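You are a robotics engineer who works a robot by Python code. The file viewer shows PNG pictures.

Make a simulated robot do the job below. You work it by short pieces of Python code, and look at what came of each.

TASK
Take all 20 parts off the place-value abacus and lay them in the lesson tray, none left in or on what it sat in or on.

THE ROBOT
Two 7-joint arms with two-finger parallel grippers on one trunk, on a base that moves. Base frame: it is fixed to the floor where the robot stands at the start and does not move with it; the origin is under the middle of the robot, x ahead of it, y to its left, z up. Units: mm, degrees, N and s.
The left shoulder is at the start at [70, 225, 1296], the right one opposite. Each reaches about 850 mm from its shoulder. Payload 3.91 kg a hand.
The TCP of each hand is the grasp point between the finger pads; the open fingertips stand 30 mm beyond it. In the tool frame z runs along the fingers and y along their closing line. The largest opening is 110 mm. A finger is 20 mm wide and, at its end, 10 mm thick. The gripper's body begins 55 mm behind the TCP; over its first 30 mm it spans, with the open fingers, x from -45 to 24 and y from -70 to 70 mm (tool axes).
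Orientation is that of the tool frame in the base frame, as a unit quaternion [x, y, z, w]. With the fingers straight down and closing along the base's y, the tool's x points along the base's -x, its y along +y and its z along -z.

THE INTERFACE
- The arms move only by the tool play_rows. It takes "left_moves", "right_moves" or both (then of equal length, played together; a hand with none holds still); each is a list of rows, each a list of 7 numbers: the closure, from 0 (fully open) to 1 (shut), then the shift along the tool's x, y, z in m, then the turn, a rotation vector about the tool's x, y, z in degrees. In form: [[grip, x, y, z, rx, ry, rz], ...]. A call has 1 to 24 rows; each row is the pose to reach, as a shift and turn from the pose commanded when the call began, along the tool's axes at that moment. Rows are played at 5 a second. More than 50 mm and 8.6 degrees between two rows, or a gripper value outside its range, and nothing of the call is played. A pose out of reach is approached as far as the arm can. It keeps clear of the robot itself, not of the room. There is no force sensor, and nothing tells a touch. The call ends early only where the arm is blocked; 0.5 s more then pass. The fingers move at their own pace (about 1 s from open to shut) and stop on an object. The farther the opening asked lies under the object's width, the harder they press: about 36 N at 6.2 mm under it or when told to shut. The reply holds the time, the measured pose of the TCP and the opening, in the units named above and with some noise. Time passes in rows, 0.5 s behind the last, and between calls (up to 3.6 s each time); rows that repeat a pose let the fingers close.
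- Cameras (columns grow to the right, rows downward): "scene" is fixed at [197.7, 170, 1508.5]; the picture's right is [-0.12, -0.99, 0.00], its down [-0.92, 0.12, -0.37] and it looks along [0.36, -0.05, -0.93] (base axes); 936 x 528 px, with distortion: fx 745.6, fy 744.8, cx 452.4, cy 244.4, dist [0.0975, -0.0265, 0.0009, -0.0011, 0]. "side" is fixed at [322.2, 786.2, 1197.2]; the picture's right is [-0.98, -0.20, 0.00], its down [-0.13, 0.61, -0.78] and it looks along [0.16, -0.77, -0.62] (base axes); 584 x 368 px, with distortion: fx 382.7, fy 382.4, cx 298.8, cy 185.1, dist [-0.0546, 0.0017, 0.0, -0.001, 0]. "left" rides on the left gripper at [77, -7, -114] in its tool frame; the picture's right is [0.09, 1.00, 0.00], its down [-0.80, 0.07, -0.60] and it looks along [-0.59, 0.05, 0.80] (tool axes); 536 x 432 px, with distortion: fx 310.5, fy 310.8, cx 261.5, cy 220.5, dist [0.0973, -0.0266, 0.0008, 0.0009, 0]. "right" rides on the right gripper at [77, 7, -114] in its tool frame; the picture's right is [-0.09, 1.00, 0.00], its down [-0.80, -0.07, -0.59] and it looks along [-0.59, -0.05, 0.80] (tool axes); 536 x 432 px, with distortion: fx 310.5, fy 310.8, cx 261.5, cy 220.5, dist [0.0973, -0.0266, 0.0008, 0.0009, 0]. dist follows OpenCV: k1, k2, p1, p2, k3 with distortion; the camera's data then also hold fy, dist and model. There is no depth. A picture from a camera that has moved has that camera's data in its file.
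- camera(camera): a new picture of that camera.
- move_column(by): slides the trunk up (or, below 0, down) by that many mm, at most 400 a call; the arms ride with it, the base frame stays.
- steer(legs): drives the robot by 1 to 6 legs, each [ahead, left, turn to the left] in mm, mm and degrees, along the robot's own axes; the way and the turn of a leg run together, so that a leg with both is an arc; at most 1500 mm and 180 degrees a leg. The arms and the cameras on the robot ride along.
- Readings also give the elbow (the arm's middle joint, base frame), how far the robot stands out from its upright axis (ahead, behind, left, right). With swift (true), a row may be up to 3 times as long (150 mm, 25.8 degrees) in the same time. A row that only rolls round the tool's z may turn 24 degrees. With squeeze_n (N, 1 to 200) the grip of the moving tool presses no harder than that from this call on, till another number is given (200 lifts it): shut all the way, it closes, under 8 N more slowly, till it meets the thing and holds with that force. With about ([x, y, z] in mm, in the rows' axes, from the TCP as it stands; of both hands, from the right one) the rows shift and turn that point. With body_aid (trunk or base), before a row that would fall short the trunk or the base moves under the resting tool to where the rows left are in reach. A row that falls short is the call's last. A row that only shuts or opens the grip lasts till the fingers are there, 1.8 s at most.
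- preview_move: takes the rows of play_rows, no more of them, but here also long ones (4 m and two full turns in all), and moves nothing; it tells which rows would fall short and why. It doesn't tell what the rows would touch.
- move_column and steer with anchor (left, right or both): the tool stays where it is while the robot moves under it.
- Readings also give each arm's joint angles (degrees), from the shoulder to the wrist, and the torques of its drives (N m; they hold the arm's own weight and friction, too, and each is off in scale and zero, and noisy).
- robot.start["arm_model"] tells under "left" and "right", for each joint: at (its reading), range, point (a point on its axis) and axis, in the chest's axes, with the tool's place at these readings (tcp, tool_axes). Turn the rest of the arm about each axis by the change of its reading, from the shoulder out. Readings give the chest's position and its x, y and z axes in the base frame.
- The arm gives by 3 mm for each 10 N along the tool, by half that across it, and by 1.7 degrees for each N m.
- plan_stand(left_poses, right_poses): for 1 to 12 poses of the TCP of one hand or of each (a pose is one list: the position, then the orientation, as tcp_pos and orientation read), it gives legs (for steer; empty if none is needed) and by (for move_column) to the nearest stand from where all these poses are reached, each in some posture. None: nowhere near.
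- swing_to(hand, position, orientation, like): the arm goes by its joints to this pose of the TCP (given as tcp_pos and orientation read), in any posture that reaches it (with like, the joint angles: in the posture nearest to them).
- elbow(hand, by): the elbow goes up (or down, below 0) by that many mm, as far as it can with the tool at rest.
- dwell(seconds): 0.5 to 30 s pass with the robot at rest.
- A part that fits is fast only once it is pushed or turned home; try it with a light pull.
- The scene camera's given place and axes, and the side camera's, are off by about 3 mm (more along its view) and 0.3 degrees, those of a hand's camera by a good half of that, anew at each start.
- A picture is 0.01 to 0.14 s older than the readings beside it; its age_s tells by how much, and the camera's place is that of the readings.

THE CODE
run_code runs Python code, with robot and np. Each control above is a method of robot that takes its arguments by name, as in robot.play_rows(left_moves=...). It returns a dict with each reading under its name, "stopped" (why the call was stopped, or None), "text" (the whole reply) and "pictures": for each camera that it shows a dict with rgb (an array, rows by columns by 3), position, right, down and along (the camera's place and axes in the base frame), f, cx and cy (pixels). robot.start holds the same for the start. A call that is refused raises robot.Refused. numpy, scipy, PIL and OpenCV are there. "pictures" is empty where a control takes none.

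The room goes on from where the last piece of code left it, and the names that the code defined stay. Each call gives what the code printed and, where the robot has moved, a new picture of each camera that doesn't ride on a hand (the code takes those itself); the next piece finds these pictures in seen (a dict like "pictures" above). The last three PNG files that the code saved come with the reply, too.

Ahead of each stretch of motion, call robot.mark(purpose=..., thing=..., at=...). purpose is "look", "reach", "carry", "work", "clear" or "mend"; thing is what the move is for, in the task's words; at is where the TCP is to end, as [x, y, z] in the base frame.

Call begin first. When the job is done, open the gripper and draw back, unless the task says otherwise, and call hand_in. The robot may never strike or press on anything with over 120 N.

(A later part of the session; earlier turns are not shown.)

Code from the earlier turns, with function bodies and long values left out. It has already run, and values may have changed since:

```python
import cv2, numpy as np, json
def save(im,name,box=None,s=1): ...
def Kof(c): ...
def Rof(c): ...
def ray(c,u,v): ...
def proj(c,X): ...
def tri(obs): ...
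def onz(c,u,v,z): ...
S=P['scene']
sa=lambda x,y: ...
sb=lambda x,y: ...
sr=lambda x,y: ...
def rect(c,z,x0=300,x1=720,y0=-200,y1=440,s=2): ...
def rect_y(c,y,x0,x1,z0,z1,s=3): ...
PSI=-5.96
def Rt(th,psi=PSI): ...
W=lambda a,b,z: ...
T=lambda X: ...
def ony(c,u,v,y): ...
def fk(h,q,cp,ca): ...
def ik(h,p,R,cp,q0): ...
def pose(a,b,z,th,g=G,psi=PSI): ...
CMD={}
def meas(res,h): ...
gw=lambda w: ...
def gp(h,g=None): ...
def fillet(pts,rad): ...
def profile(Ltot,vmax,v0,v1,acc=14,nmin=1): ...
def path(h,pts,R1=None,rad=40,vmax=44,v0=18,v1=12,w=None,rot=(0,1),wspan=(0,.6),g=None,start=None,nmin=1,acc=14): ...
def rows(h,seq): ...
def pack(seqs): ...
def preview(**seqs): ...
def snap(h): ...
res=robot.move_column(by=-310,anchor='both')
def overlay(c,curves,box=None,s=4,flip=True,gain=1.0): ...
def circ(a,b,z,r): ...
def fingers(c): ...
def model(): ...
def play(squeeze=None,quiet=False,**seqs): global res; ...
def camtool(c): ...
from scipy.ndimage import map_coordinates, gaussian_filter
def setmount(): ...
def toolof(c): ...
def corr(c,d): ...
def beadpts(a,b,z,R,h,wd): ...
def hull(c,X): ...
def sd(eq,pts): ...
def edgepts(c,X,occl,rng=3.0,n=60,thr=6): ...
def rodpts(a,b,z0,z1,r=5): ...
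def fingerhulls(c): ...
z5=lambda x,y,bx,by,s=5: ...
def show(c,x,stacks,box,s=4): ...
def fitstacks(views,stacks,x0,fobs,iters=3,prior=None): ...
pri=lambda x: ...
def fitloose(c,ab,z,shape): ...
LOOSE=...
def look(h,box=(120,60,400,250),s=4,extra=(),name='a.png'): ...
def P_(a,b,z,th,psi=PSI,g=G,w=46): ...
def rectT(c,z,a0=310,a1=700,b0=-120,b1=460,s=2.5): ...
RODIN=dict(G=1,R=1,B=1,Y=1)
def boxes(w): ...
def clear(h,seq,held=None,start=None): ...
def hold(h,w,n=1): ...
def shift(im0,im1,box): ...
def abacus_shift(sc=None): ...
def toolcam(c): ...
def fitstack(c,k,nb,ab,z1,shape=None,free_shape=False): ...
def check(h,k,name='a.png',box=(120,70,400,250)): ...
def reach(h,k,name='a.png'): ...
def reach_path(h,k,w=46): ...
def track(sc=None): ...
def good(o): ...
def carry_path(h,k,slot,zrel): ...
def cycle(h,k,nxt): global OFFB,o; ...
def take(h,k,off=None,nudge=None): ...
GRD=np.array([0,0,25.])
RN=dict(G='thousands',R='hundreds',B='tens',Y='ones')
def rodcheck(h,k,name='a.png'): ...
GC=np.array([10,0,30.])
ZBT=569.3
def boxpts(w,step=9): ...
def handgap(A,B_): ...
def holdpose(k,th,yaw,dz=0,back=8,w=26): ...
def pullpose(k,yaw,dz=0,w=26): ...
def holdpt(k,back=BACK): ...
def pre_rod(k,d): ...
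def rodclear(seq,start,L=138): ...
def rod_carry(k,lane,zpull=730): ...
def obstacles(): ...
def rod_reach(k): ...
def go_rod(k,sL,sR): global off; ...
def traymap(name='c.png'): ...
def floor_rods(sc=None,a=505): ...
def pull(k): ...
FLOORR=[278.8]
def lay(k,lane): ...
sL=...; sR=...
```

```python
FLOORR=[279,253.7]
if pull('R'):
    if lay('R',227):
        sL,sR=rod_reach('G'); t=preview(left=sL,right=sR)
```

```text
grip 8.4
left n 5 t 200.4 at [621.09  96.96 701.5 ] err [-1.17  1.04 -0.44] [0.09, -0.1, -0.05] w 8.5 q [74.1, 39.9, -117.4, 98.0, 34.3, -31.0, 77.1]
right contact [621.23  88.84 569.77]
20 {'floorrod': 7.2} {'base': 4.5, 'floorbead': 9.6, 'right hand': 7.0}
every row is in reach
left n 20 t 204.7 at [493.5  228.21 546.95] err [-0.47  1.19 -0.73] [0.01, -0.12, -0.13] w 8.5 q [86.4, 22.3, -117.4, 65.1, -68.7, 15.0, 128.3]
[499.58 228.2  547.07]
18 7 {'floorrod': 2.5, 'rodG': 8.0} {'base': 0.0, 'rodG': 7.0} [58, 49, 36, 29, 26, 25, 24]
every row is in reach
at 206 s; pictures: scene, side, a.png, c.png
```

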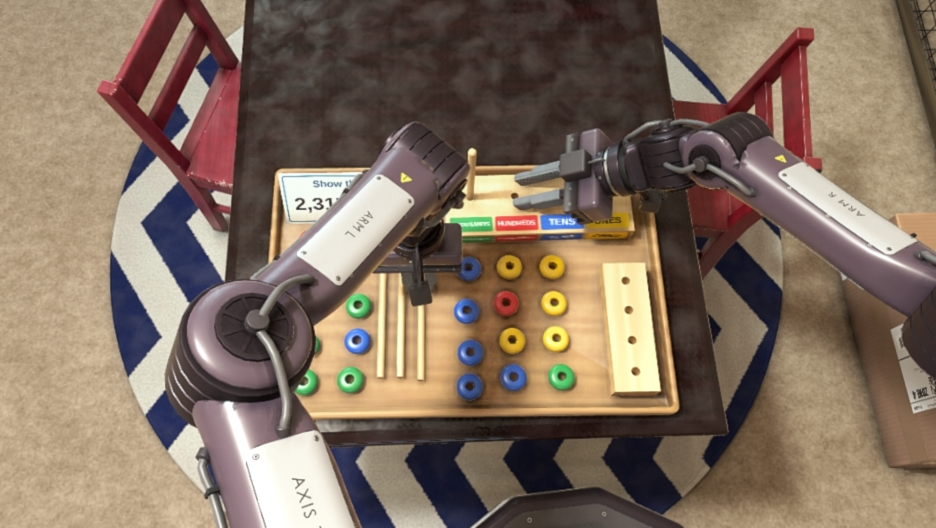

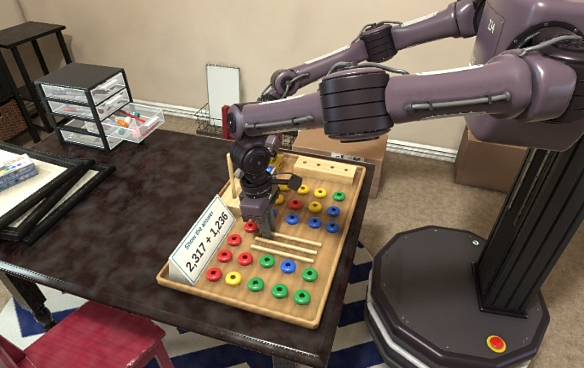

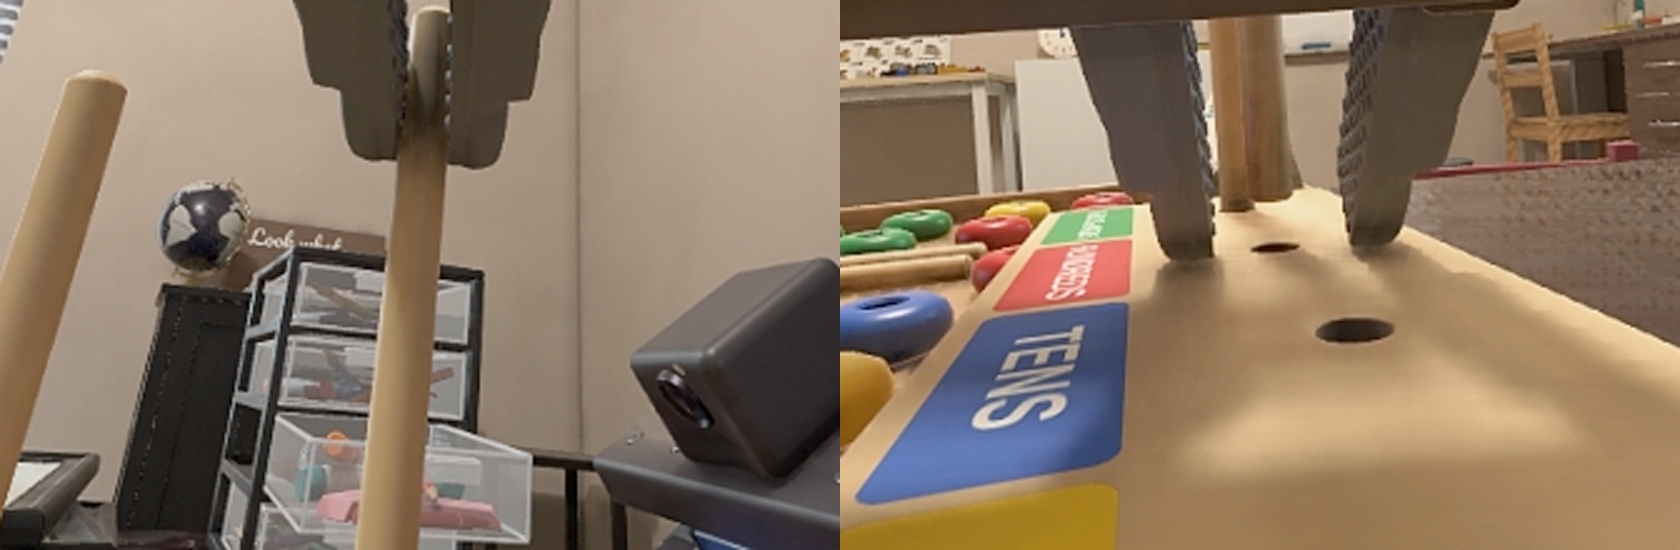

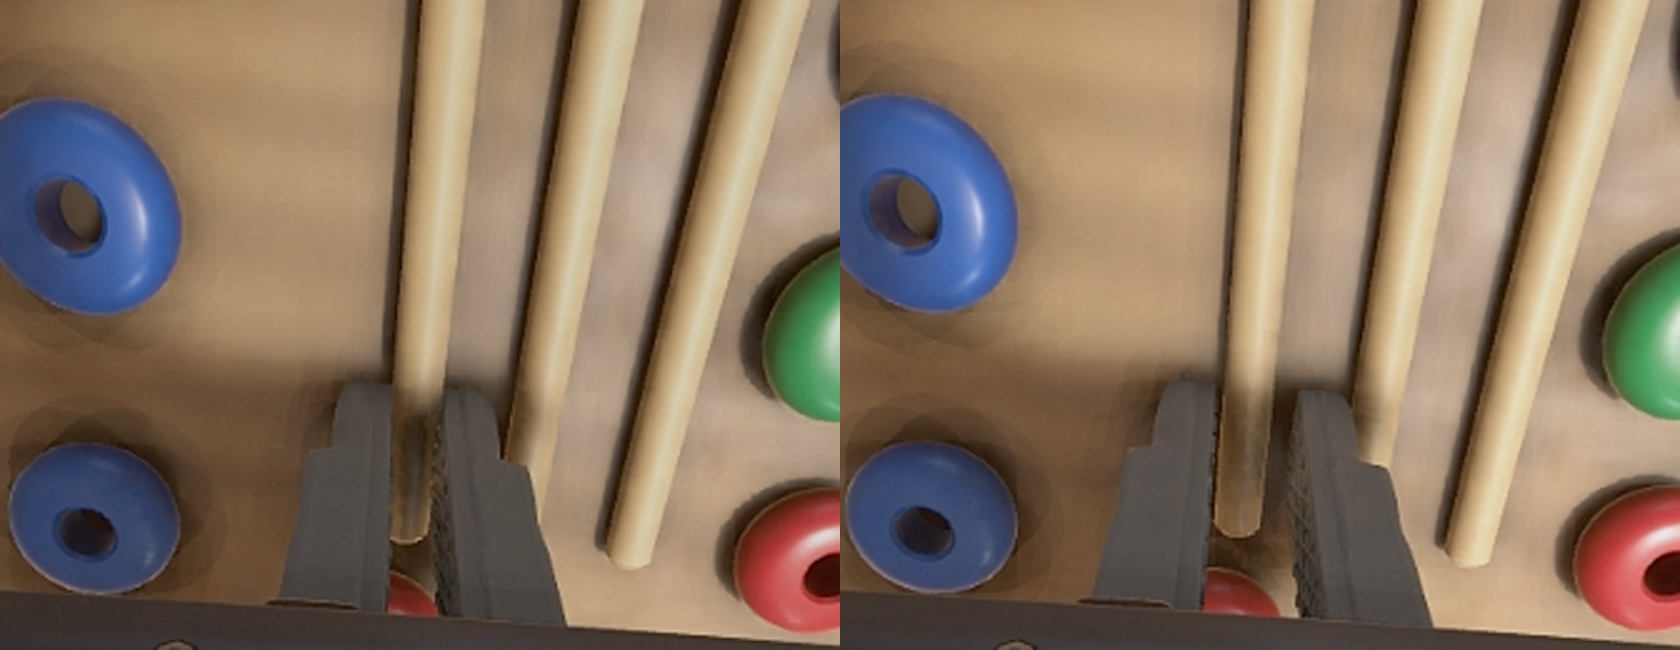

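```python
g_=min(handgap(x,y) for x,y in zip(sL,sR+[sR[-1]]*20)); print(g_)
if g_>15:
    go_rod('G',sL,sR); print(floor_rods())
```

```text
23.831162450802655
left n 18 t 209.5 at [621.04 159.53 671.76] err [-0.08  1.68 -2.14] [-0.14, 0.09, -0.11] w 26.7 q [70.9, 45.8, -118.0, 94.4, 36.2, -21.5, 77.7]
right n 7 t 209.5 at [620.88 149.77 575.84] err [1.62 1.28 4.16] [0.93, -0.16, -0.09] w 26.2 q [64.2, 6.8, -82.8, 38.3, -38.6, 23.8, 40.7]
right contact [620.97 150.65 570.26]
rod offset -1.0 3.31
[253.5 232.  211.5]
at 210 s; pictures: scene, side, a.png, b.png
```

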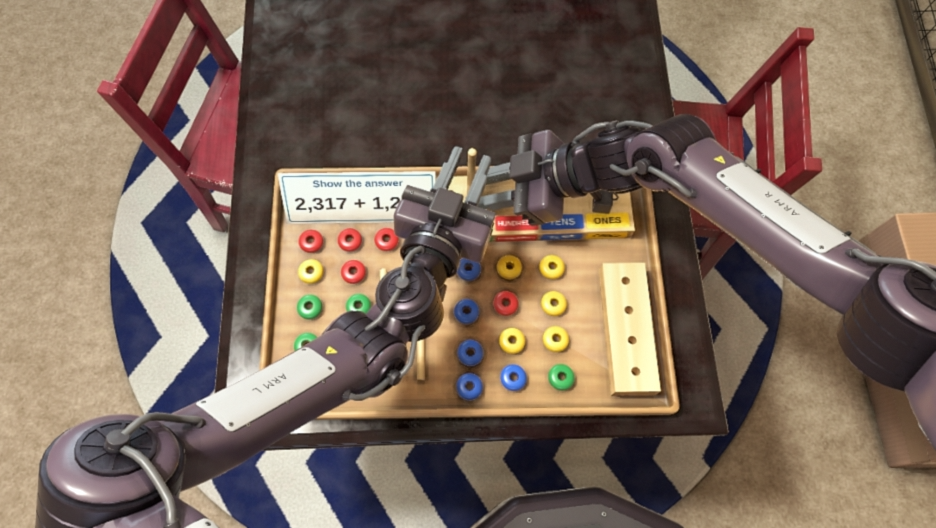

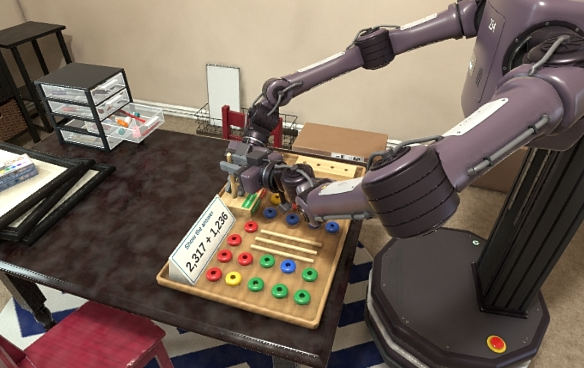

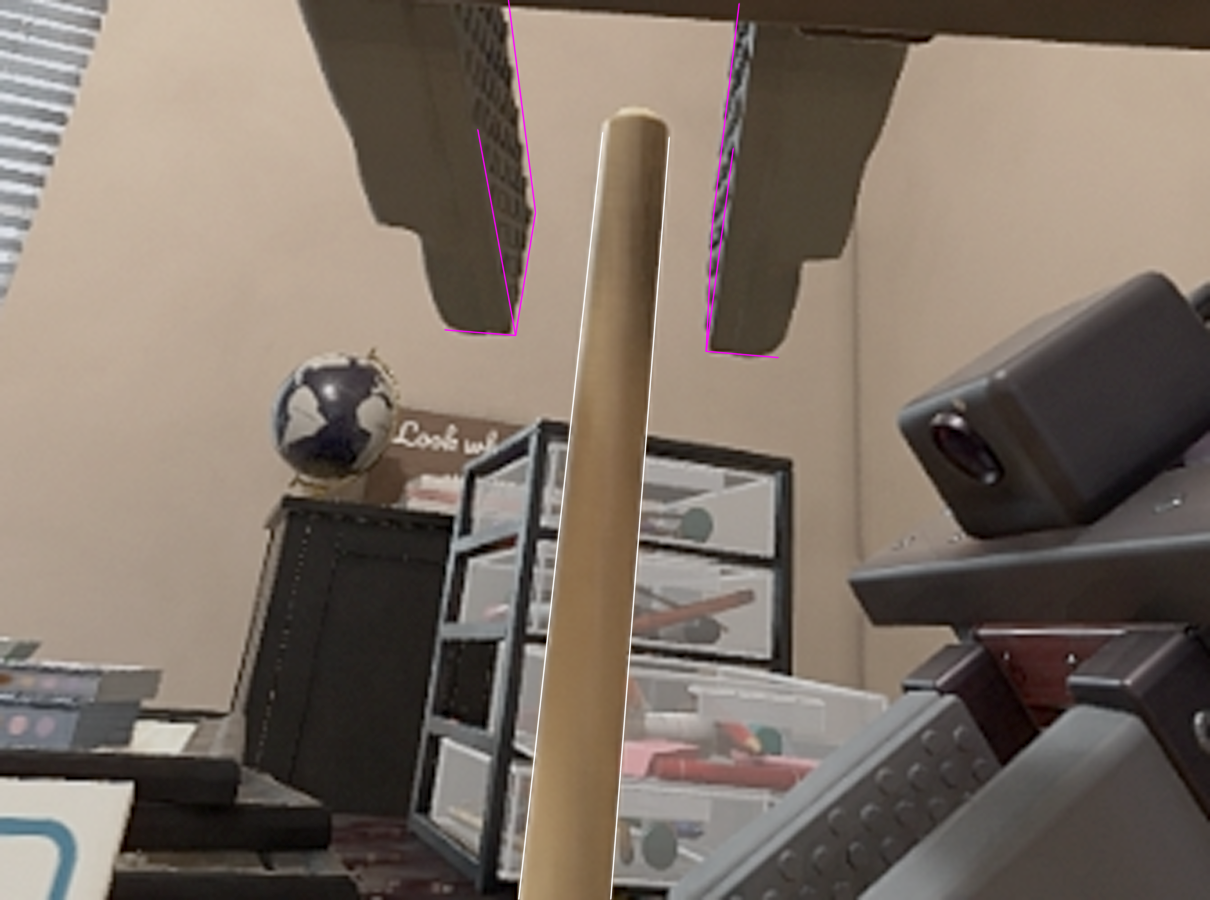

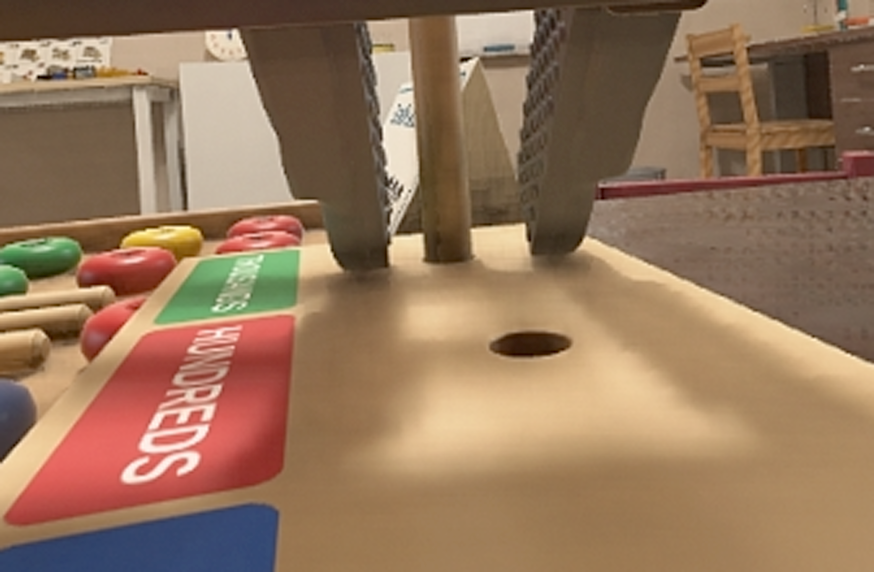

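```python
FLOORR=[279,253.7,226.8]
if pull('G'):
    RODIN['G']=0; s=rod_carry('G',200)
    a1,b1,z1=gp('right',GC)
    sR=hold('right',26,2)+path('right',[(a1-2,b1-8,ZBT+22),(600,0,640),(570,-150,700)],Rt(45,PSI+55),rad=[14,60],vmax=36,v0=8,v1=10,acc=9,rot=(.25,1),w=60,wspan=(.3,1),g=GC)
    c1=clear('left',s,9); c2=rodclear(s,(1,)+CMD['left']); c3=clear('right',sR[3:],start=sR[2])
    gaps=[round(handgap((gw(9),)+x[1:],y)) for x,y in zip(s,sR+[sR[-1]]*20)]
    print(len(s),len(sR),c1,c2,c3,gaps); t=preview(left=s,right=sR)
```

```text
grip 8.4
left n 5 t 211.8 at [619.99 158.45 701.12] err [-1.17  0.56 -0.84] [-0.07, -0.08, -0.04] w 8.5 q [73.5, 48.7, -116.2, 98.8, 32.6, -22.8, 77.6]
right contact [621.17 150.67 570.26]
20 15 {'floorrod': 7.3, 'floorbead': 10.6} {'base': 4.4, 'floorbead': 13.1, 'right hand': 7.0} {'base': 8.2} [53, 64, 67, 68, 77, 104, 127, 142, 164, 186, 203, 216, 230, 241, 247, 246, 246, 248, 249, 249]
every row is in reach
at 212 s; pictures: scene, side, a.png
```

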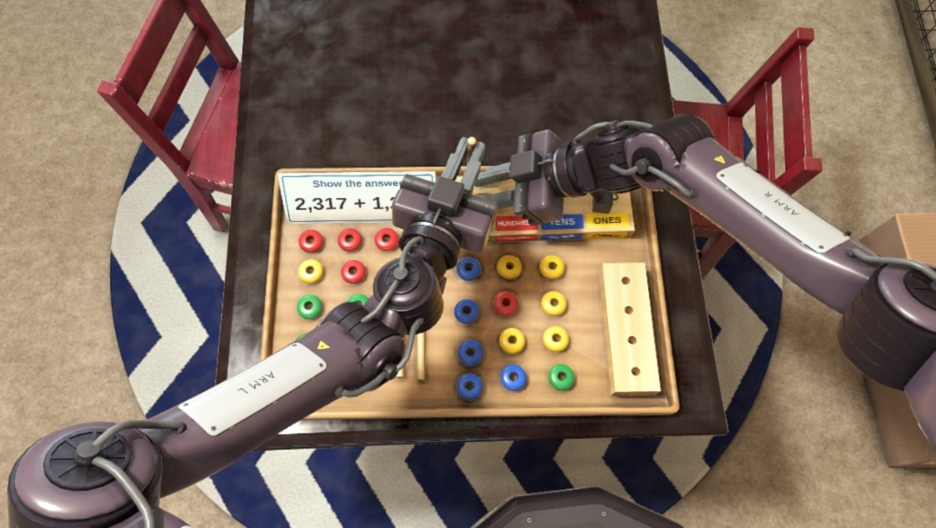

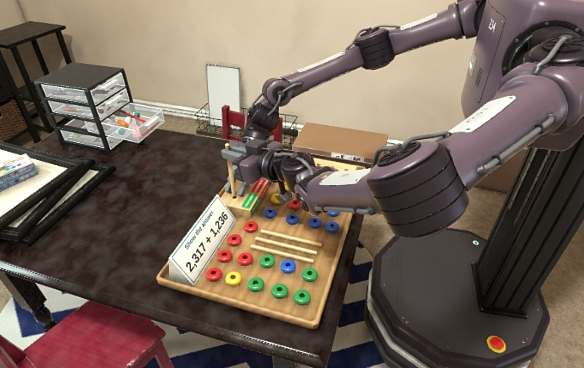

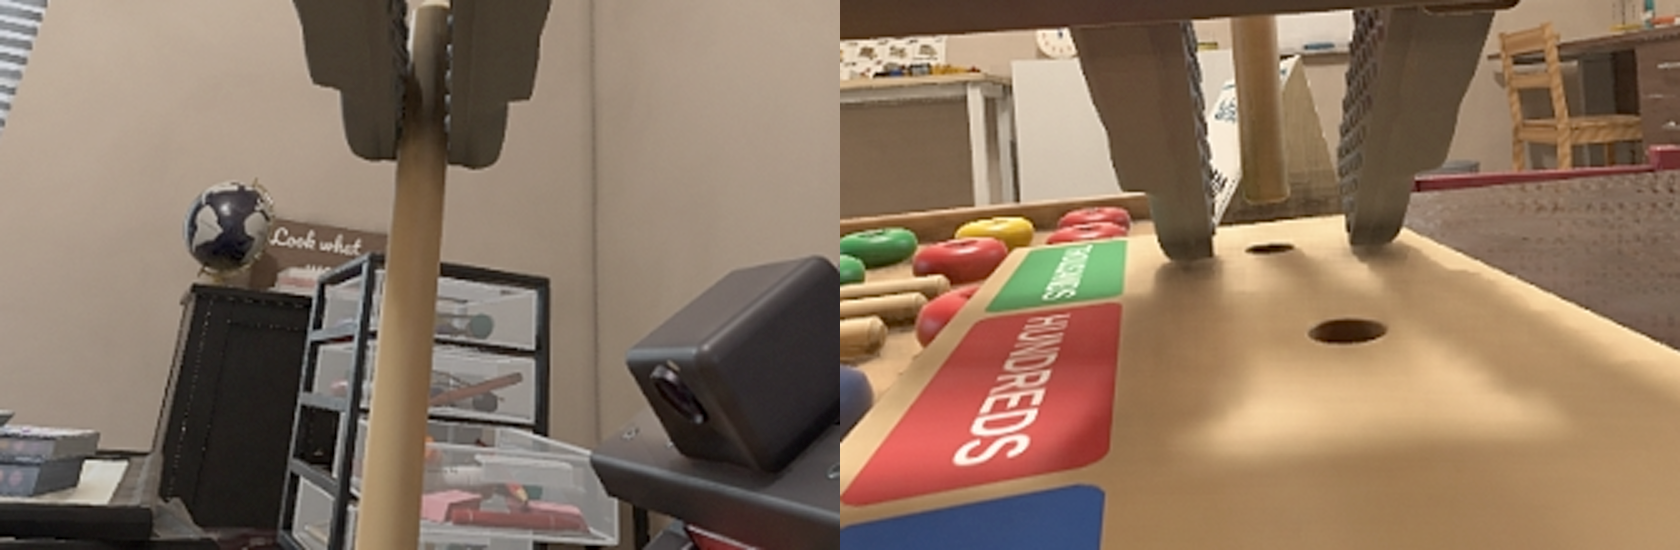

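```python
sR=hold('right',26,3)+sR
t=preview(left=s,right=sR)
if 'every row' in t:
    robot.mark(purpose='carry',thing='thousands rod into the lesson tray',at=[float(v) for v in s[-1][1]])
    if play(left=s,right=sR):
        p,R=meas(res,'left'); X=T(p+R@GRD); print(X); c0=snap('left')
        if 6<res['left_gripper_width']<12 and X[2]<551:
            robot.mark(purpose='clear',thing='thousands rod in the lesson tray',at=[float(v) for v in s[-1][1]])
            play(left=hold('left',15)); c1=snap('left'); FLOORR.append(200)
            save(np.hstack([overlay(v,[],(100,0,436,260),2.5,False,1.3) for v in(c0,c1)]),'c.png')
```

```text
every row is in reach
left n 20 t 216.0 at [493.31 200.64 547.13] err [-0.71  0.61 -0.53] [0.02, -0.23, -0.13] w 8.5 q [86.5, 19.3, -117.6, 65.1, -68.2, 15.4, 131.3]
right n 18 t 216.0 at [ 569.3  -151.65  704.27] err [-0.6  -1.72 -1.38] [0.18, 0.27, -0.05] w 60.3 q [59.2, 68.0, -64.5, 106.1, -47.4, 0.8, 72.5]
[499.39 200.63 547.26]
left n 1 t 216.9 at [494.99 200.87 548.03] err [0.97 0.89 0.37] [-0.1, -0.24, -0.12] w 15.8 q [86.6, 19.5, -117.6, 65.4, -68.2, 15.1, 131.5]
at 217 s; pictures: scene, side, c.png
```

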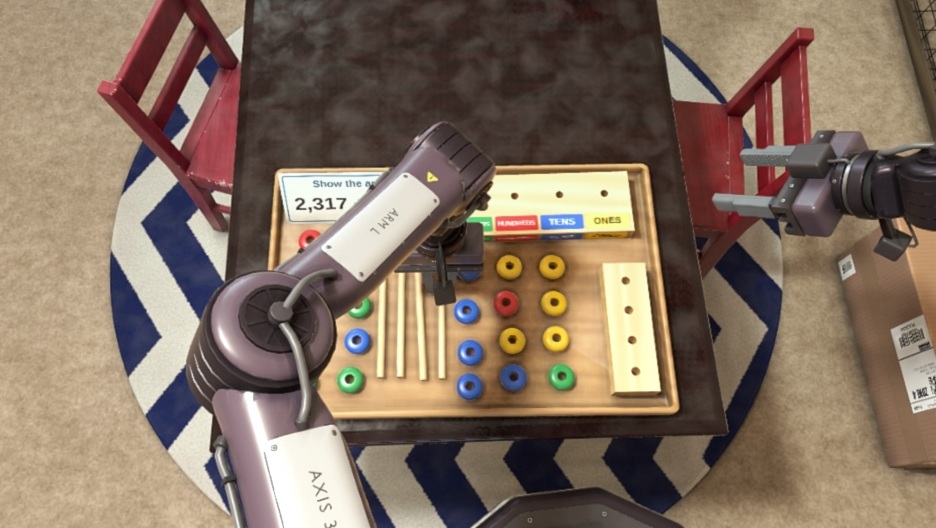

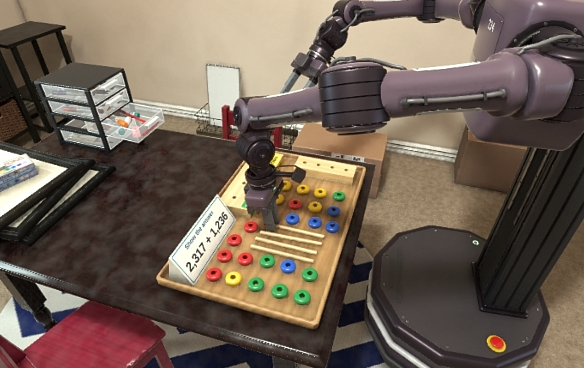

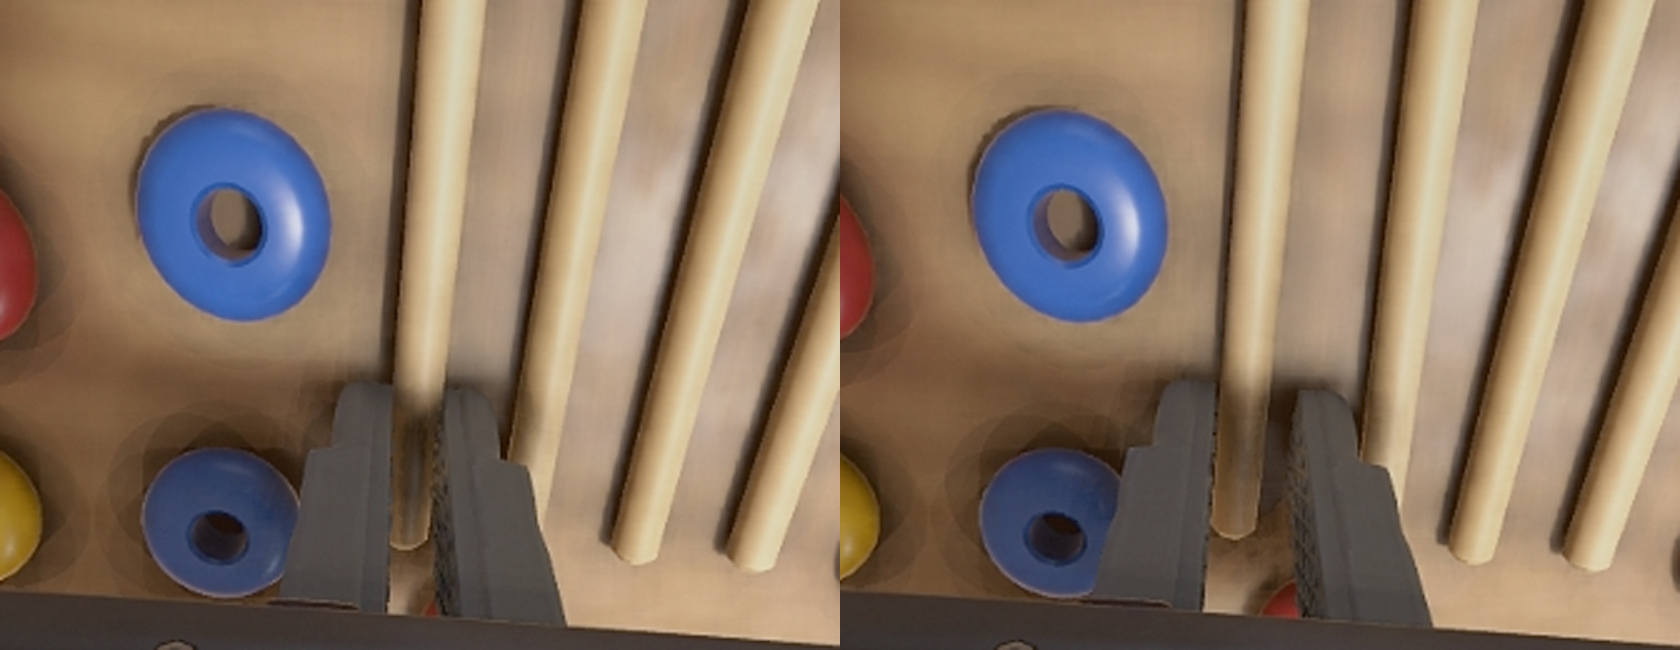

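```python
a0,b0,z0=gp('left',GRD)
s=path('left',[(a0,b0,z0+110),(450,430,730)],Rt(15),rad=60,vmax=42,v0=14,v1=10,acc=11,w=90,wspan=(.25,1),rot=(.2,1),g=GRD)
print(len(s),clear('left',s)); t=preview(left=s)
if 'every row' in t:
    robot.mark(purpose='clear',thing='lesson tray, hands clear',at=[float(v) for v in s[-1][1]])
    play(left=s)
    sc=robot.camera(camera='scene')['pictures']['scene']; im,f=rectT(sc,549)
    for a,b in LOOSE.values(): cv2.circle(im,f(a,b),int(18*2.5),(255,255,255),1)
    save(im,'a.png')
    sd_=robot.camera(camera='side')['pictures']['side']; save(overlay(sd_,[],(150,130,390,340),5,False),'b.png')
    print('abacus',[T(onz(sc,u,v,570))[:2] for u,v in[(604,193.5)]],'card',shift(S['rgb'],sc['rgb'],(380,175,440,222)),'stand',shift(S['rgb'],sc['rgb'],(600,330,665,400)),'tray',shift(S['rgb'],sc['rgb'],(640,385,700,425)))
```

```text
11 {'floorbead': 8.5, 'floorrod': 2.6}
every row is in reach
left n 11 t 219.7 at [443.64 430.69 723.83] err [-0.86  0.69 -3.65] [-0.01, -0.08, -0.06] w 90.4 q [115.6, 74.1, -118.1, 102.0, -71.4, 1.5, 111.6]
abacus [array([621.38, -29.35])] card (array([-0.09, -0.04], dtype=float32), 0.99) stand (array([-0.06, -0.09], dtype=float32), 0.998) tray (array([-0.06, -0.08], dtype=float32), 0.999)
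at 220 s; pictures: scene, side, a.png, b.png
```

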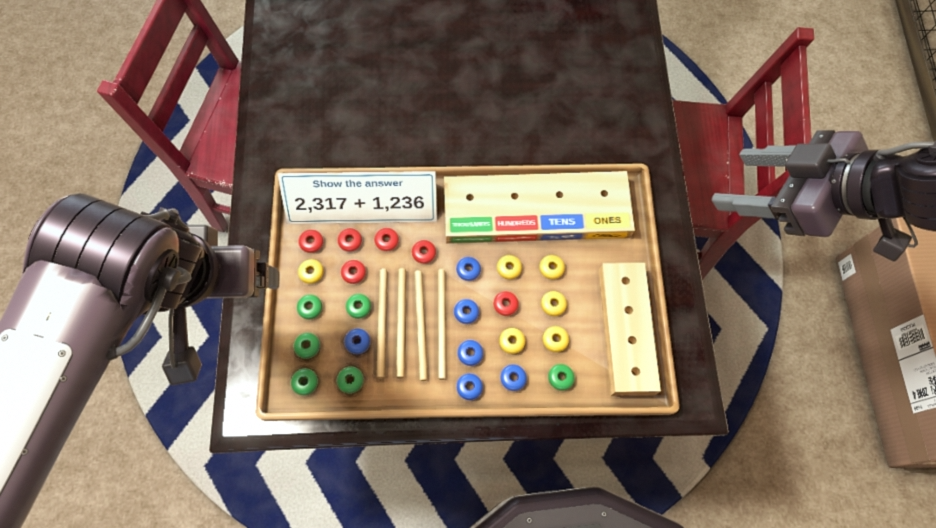

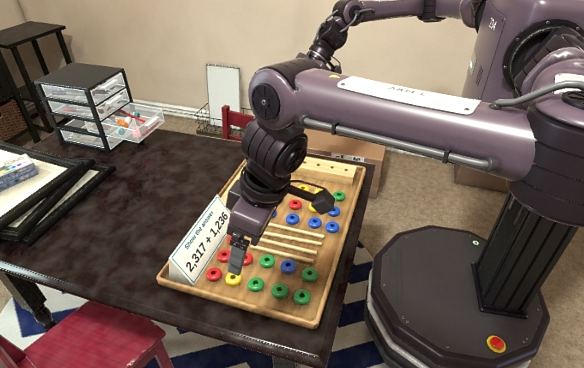

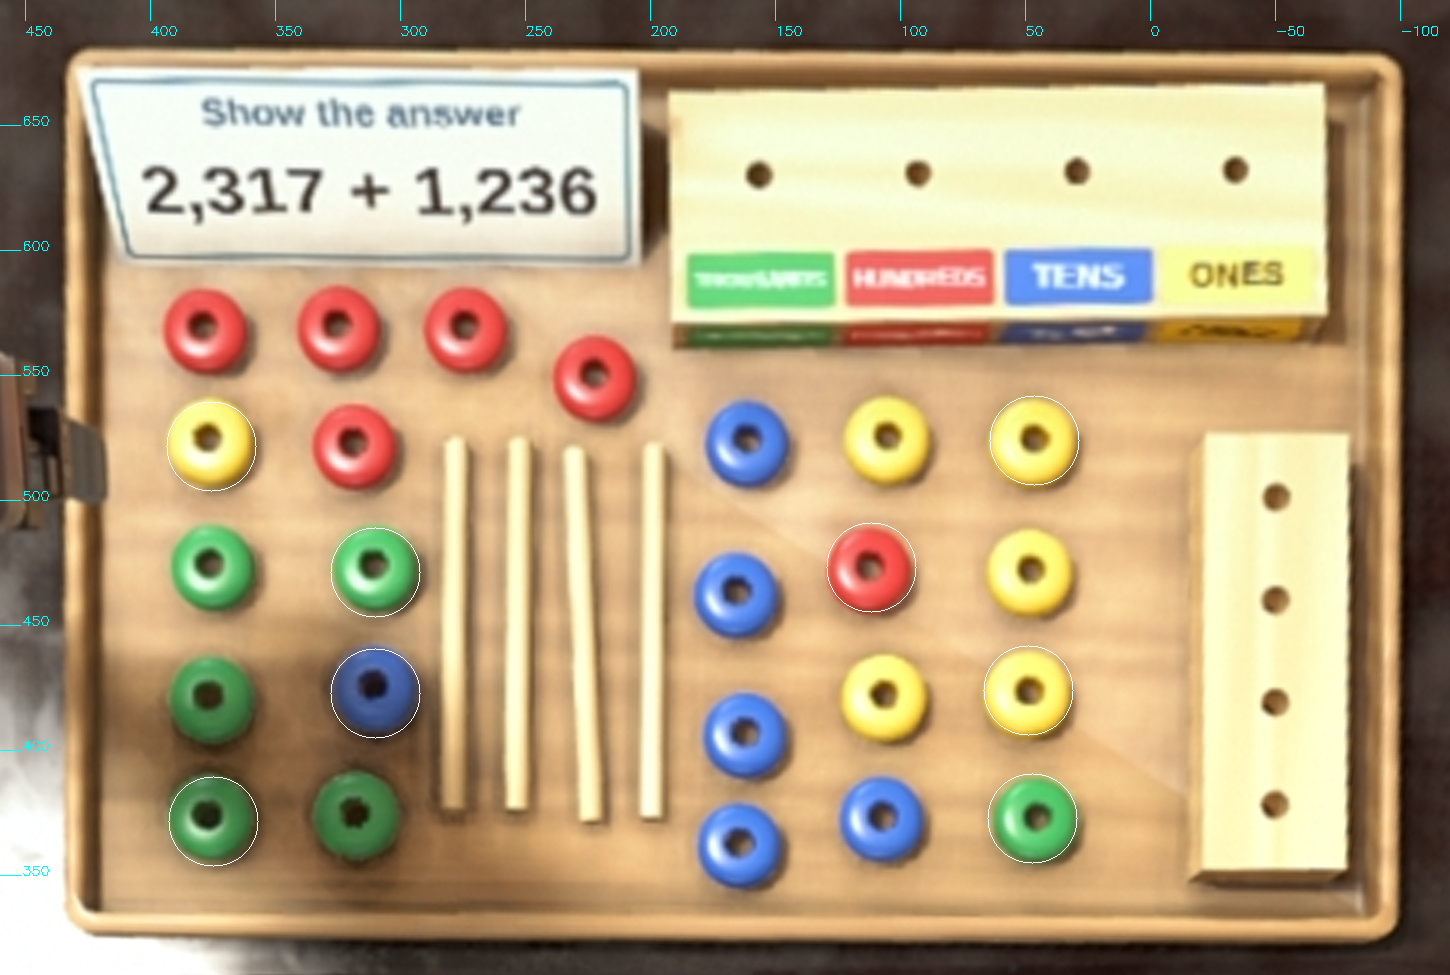

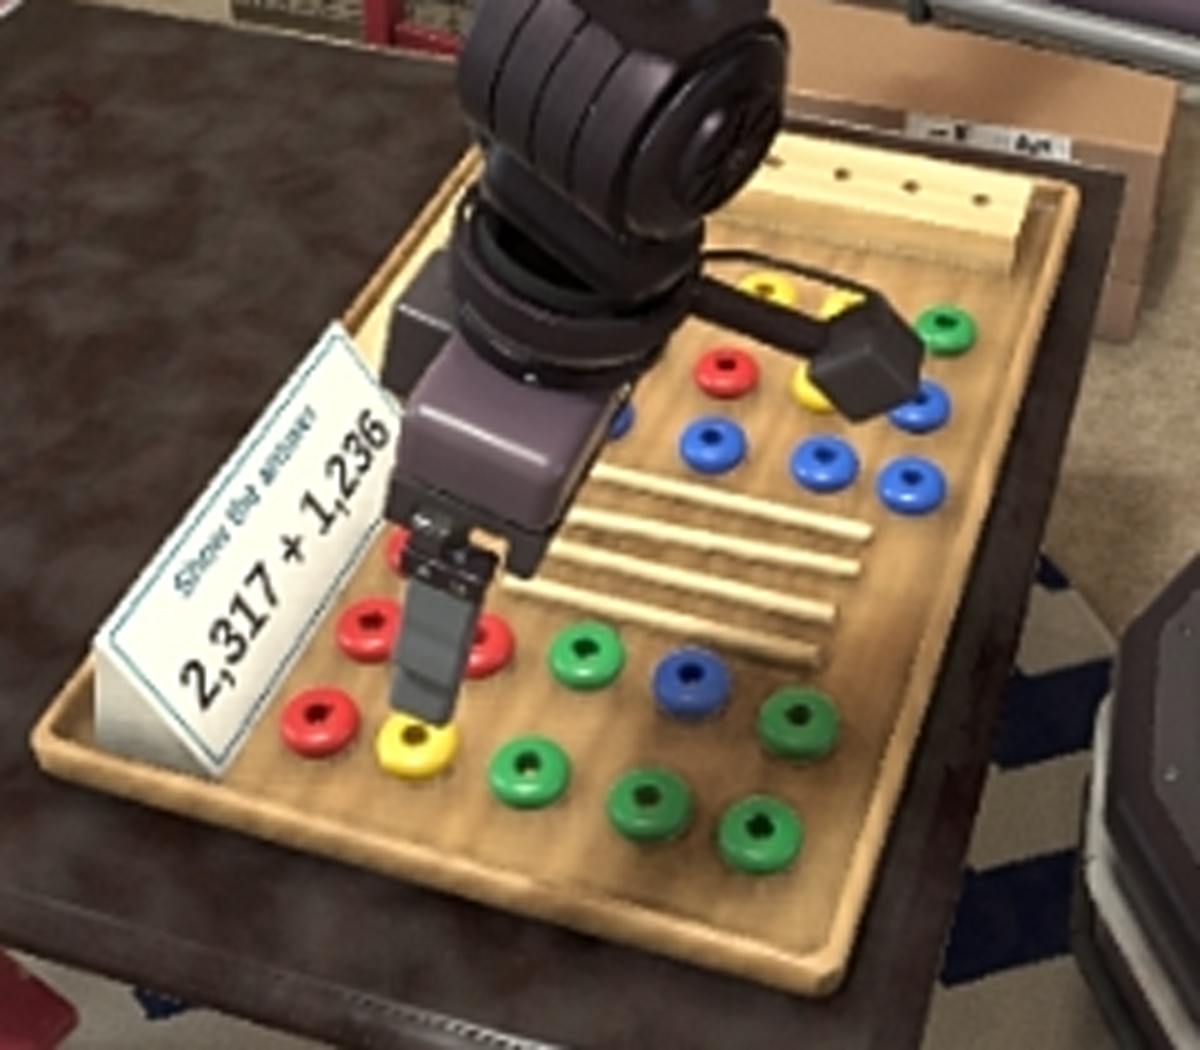

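Request:
hand_in()

```text
Handed in.
```

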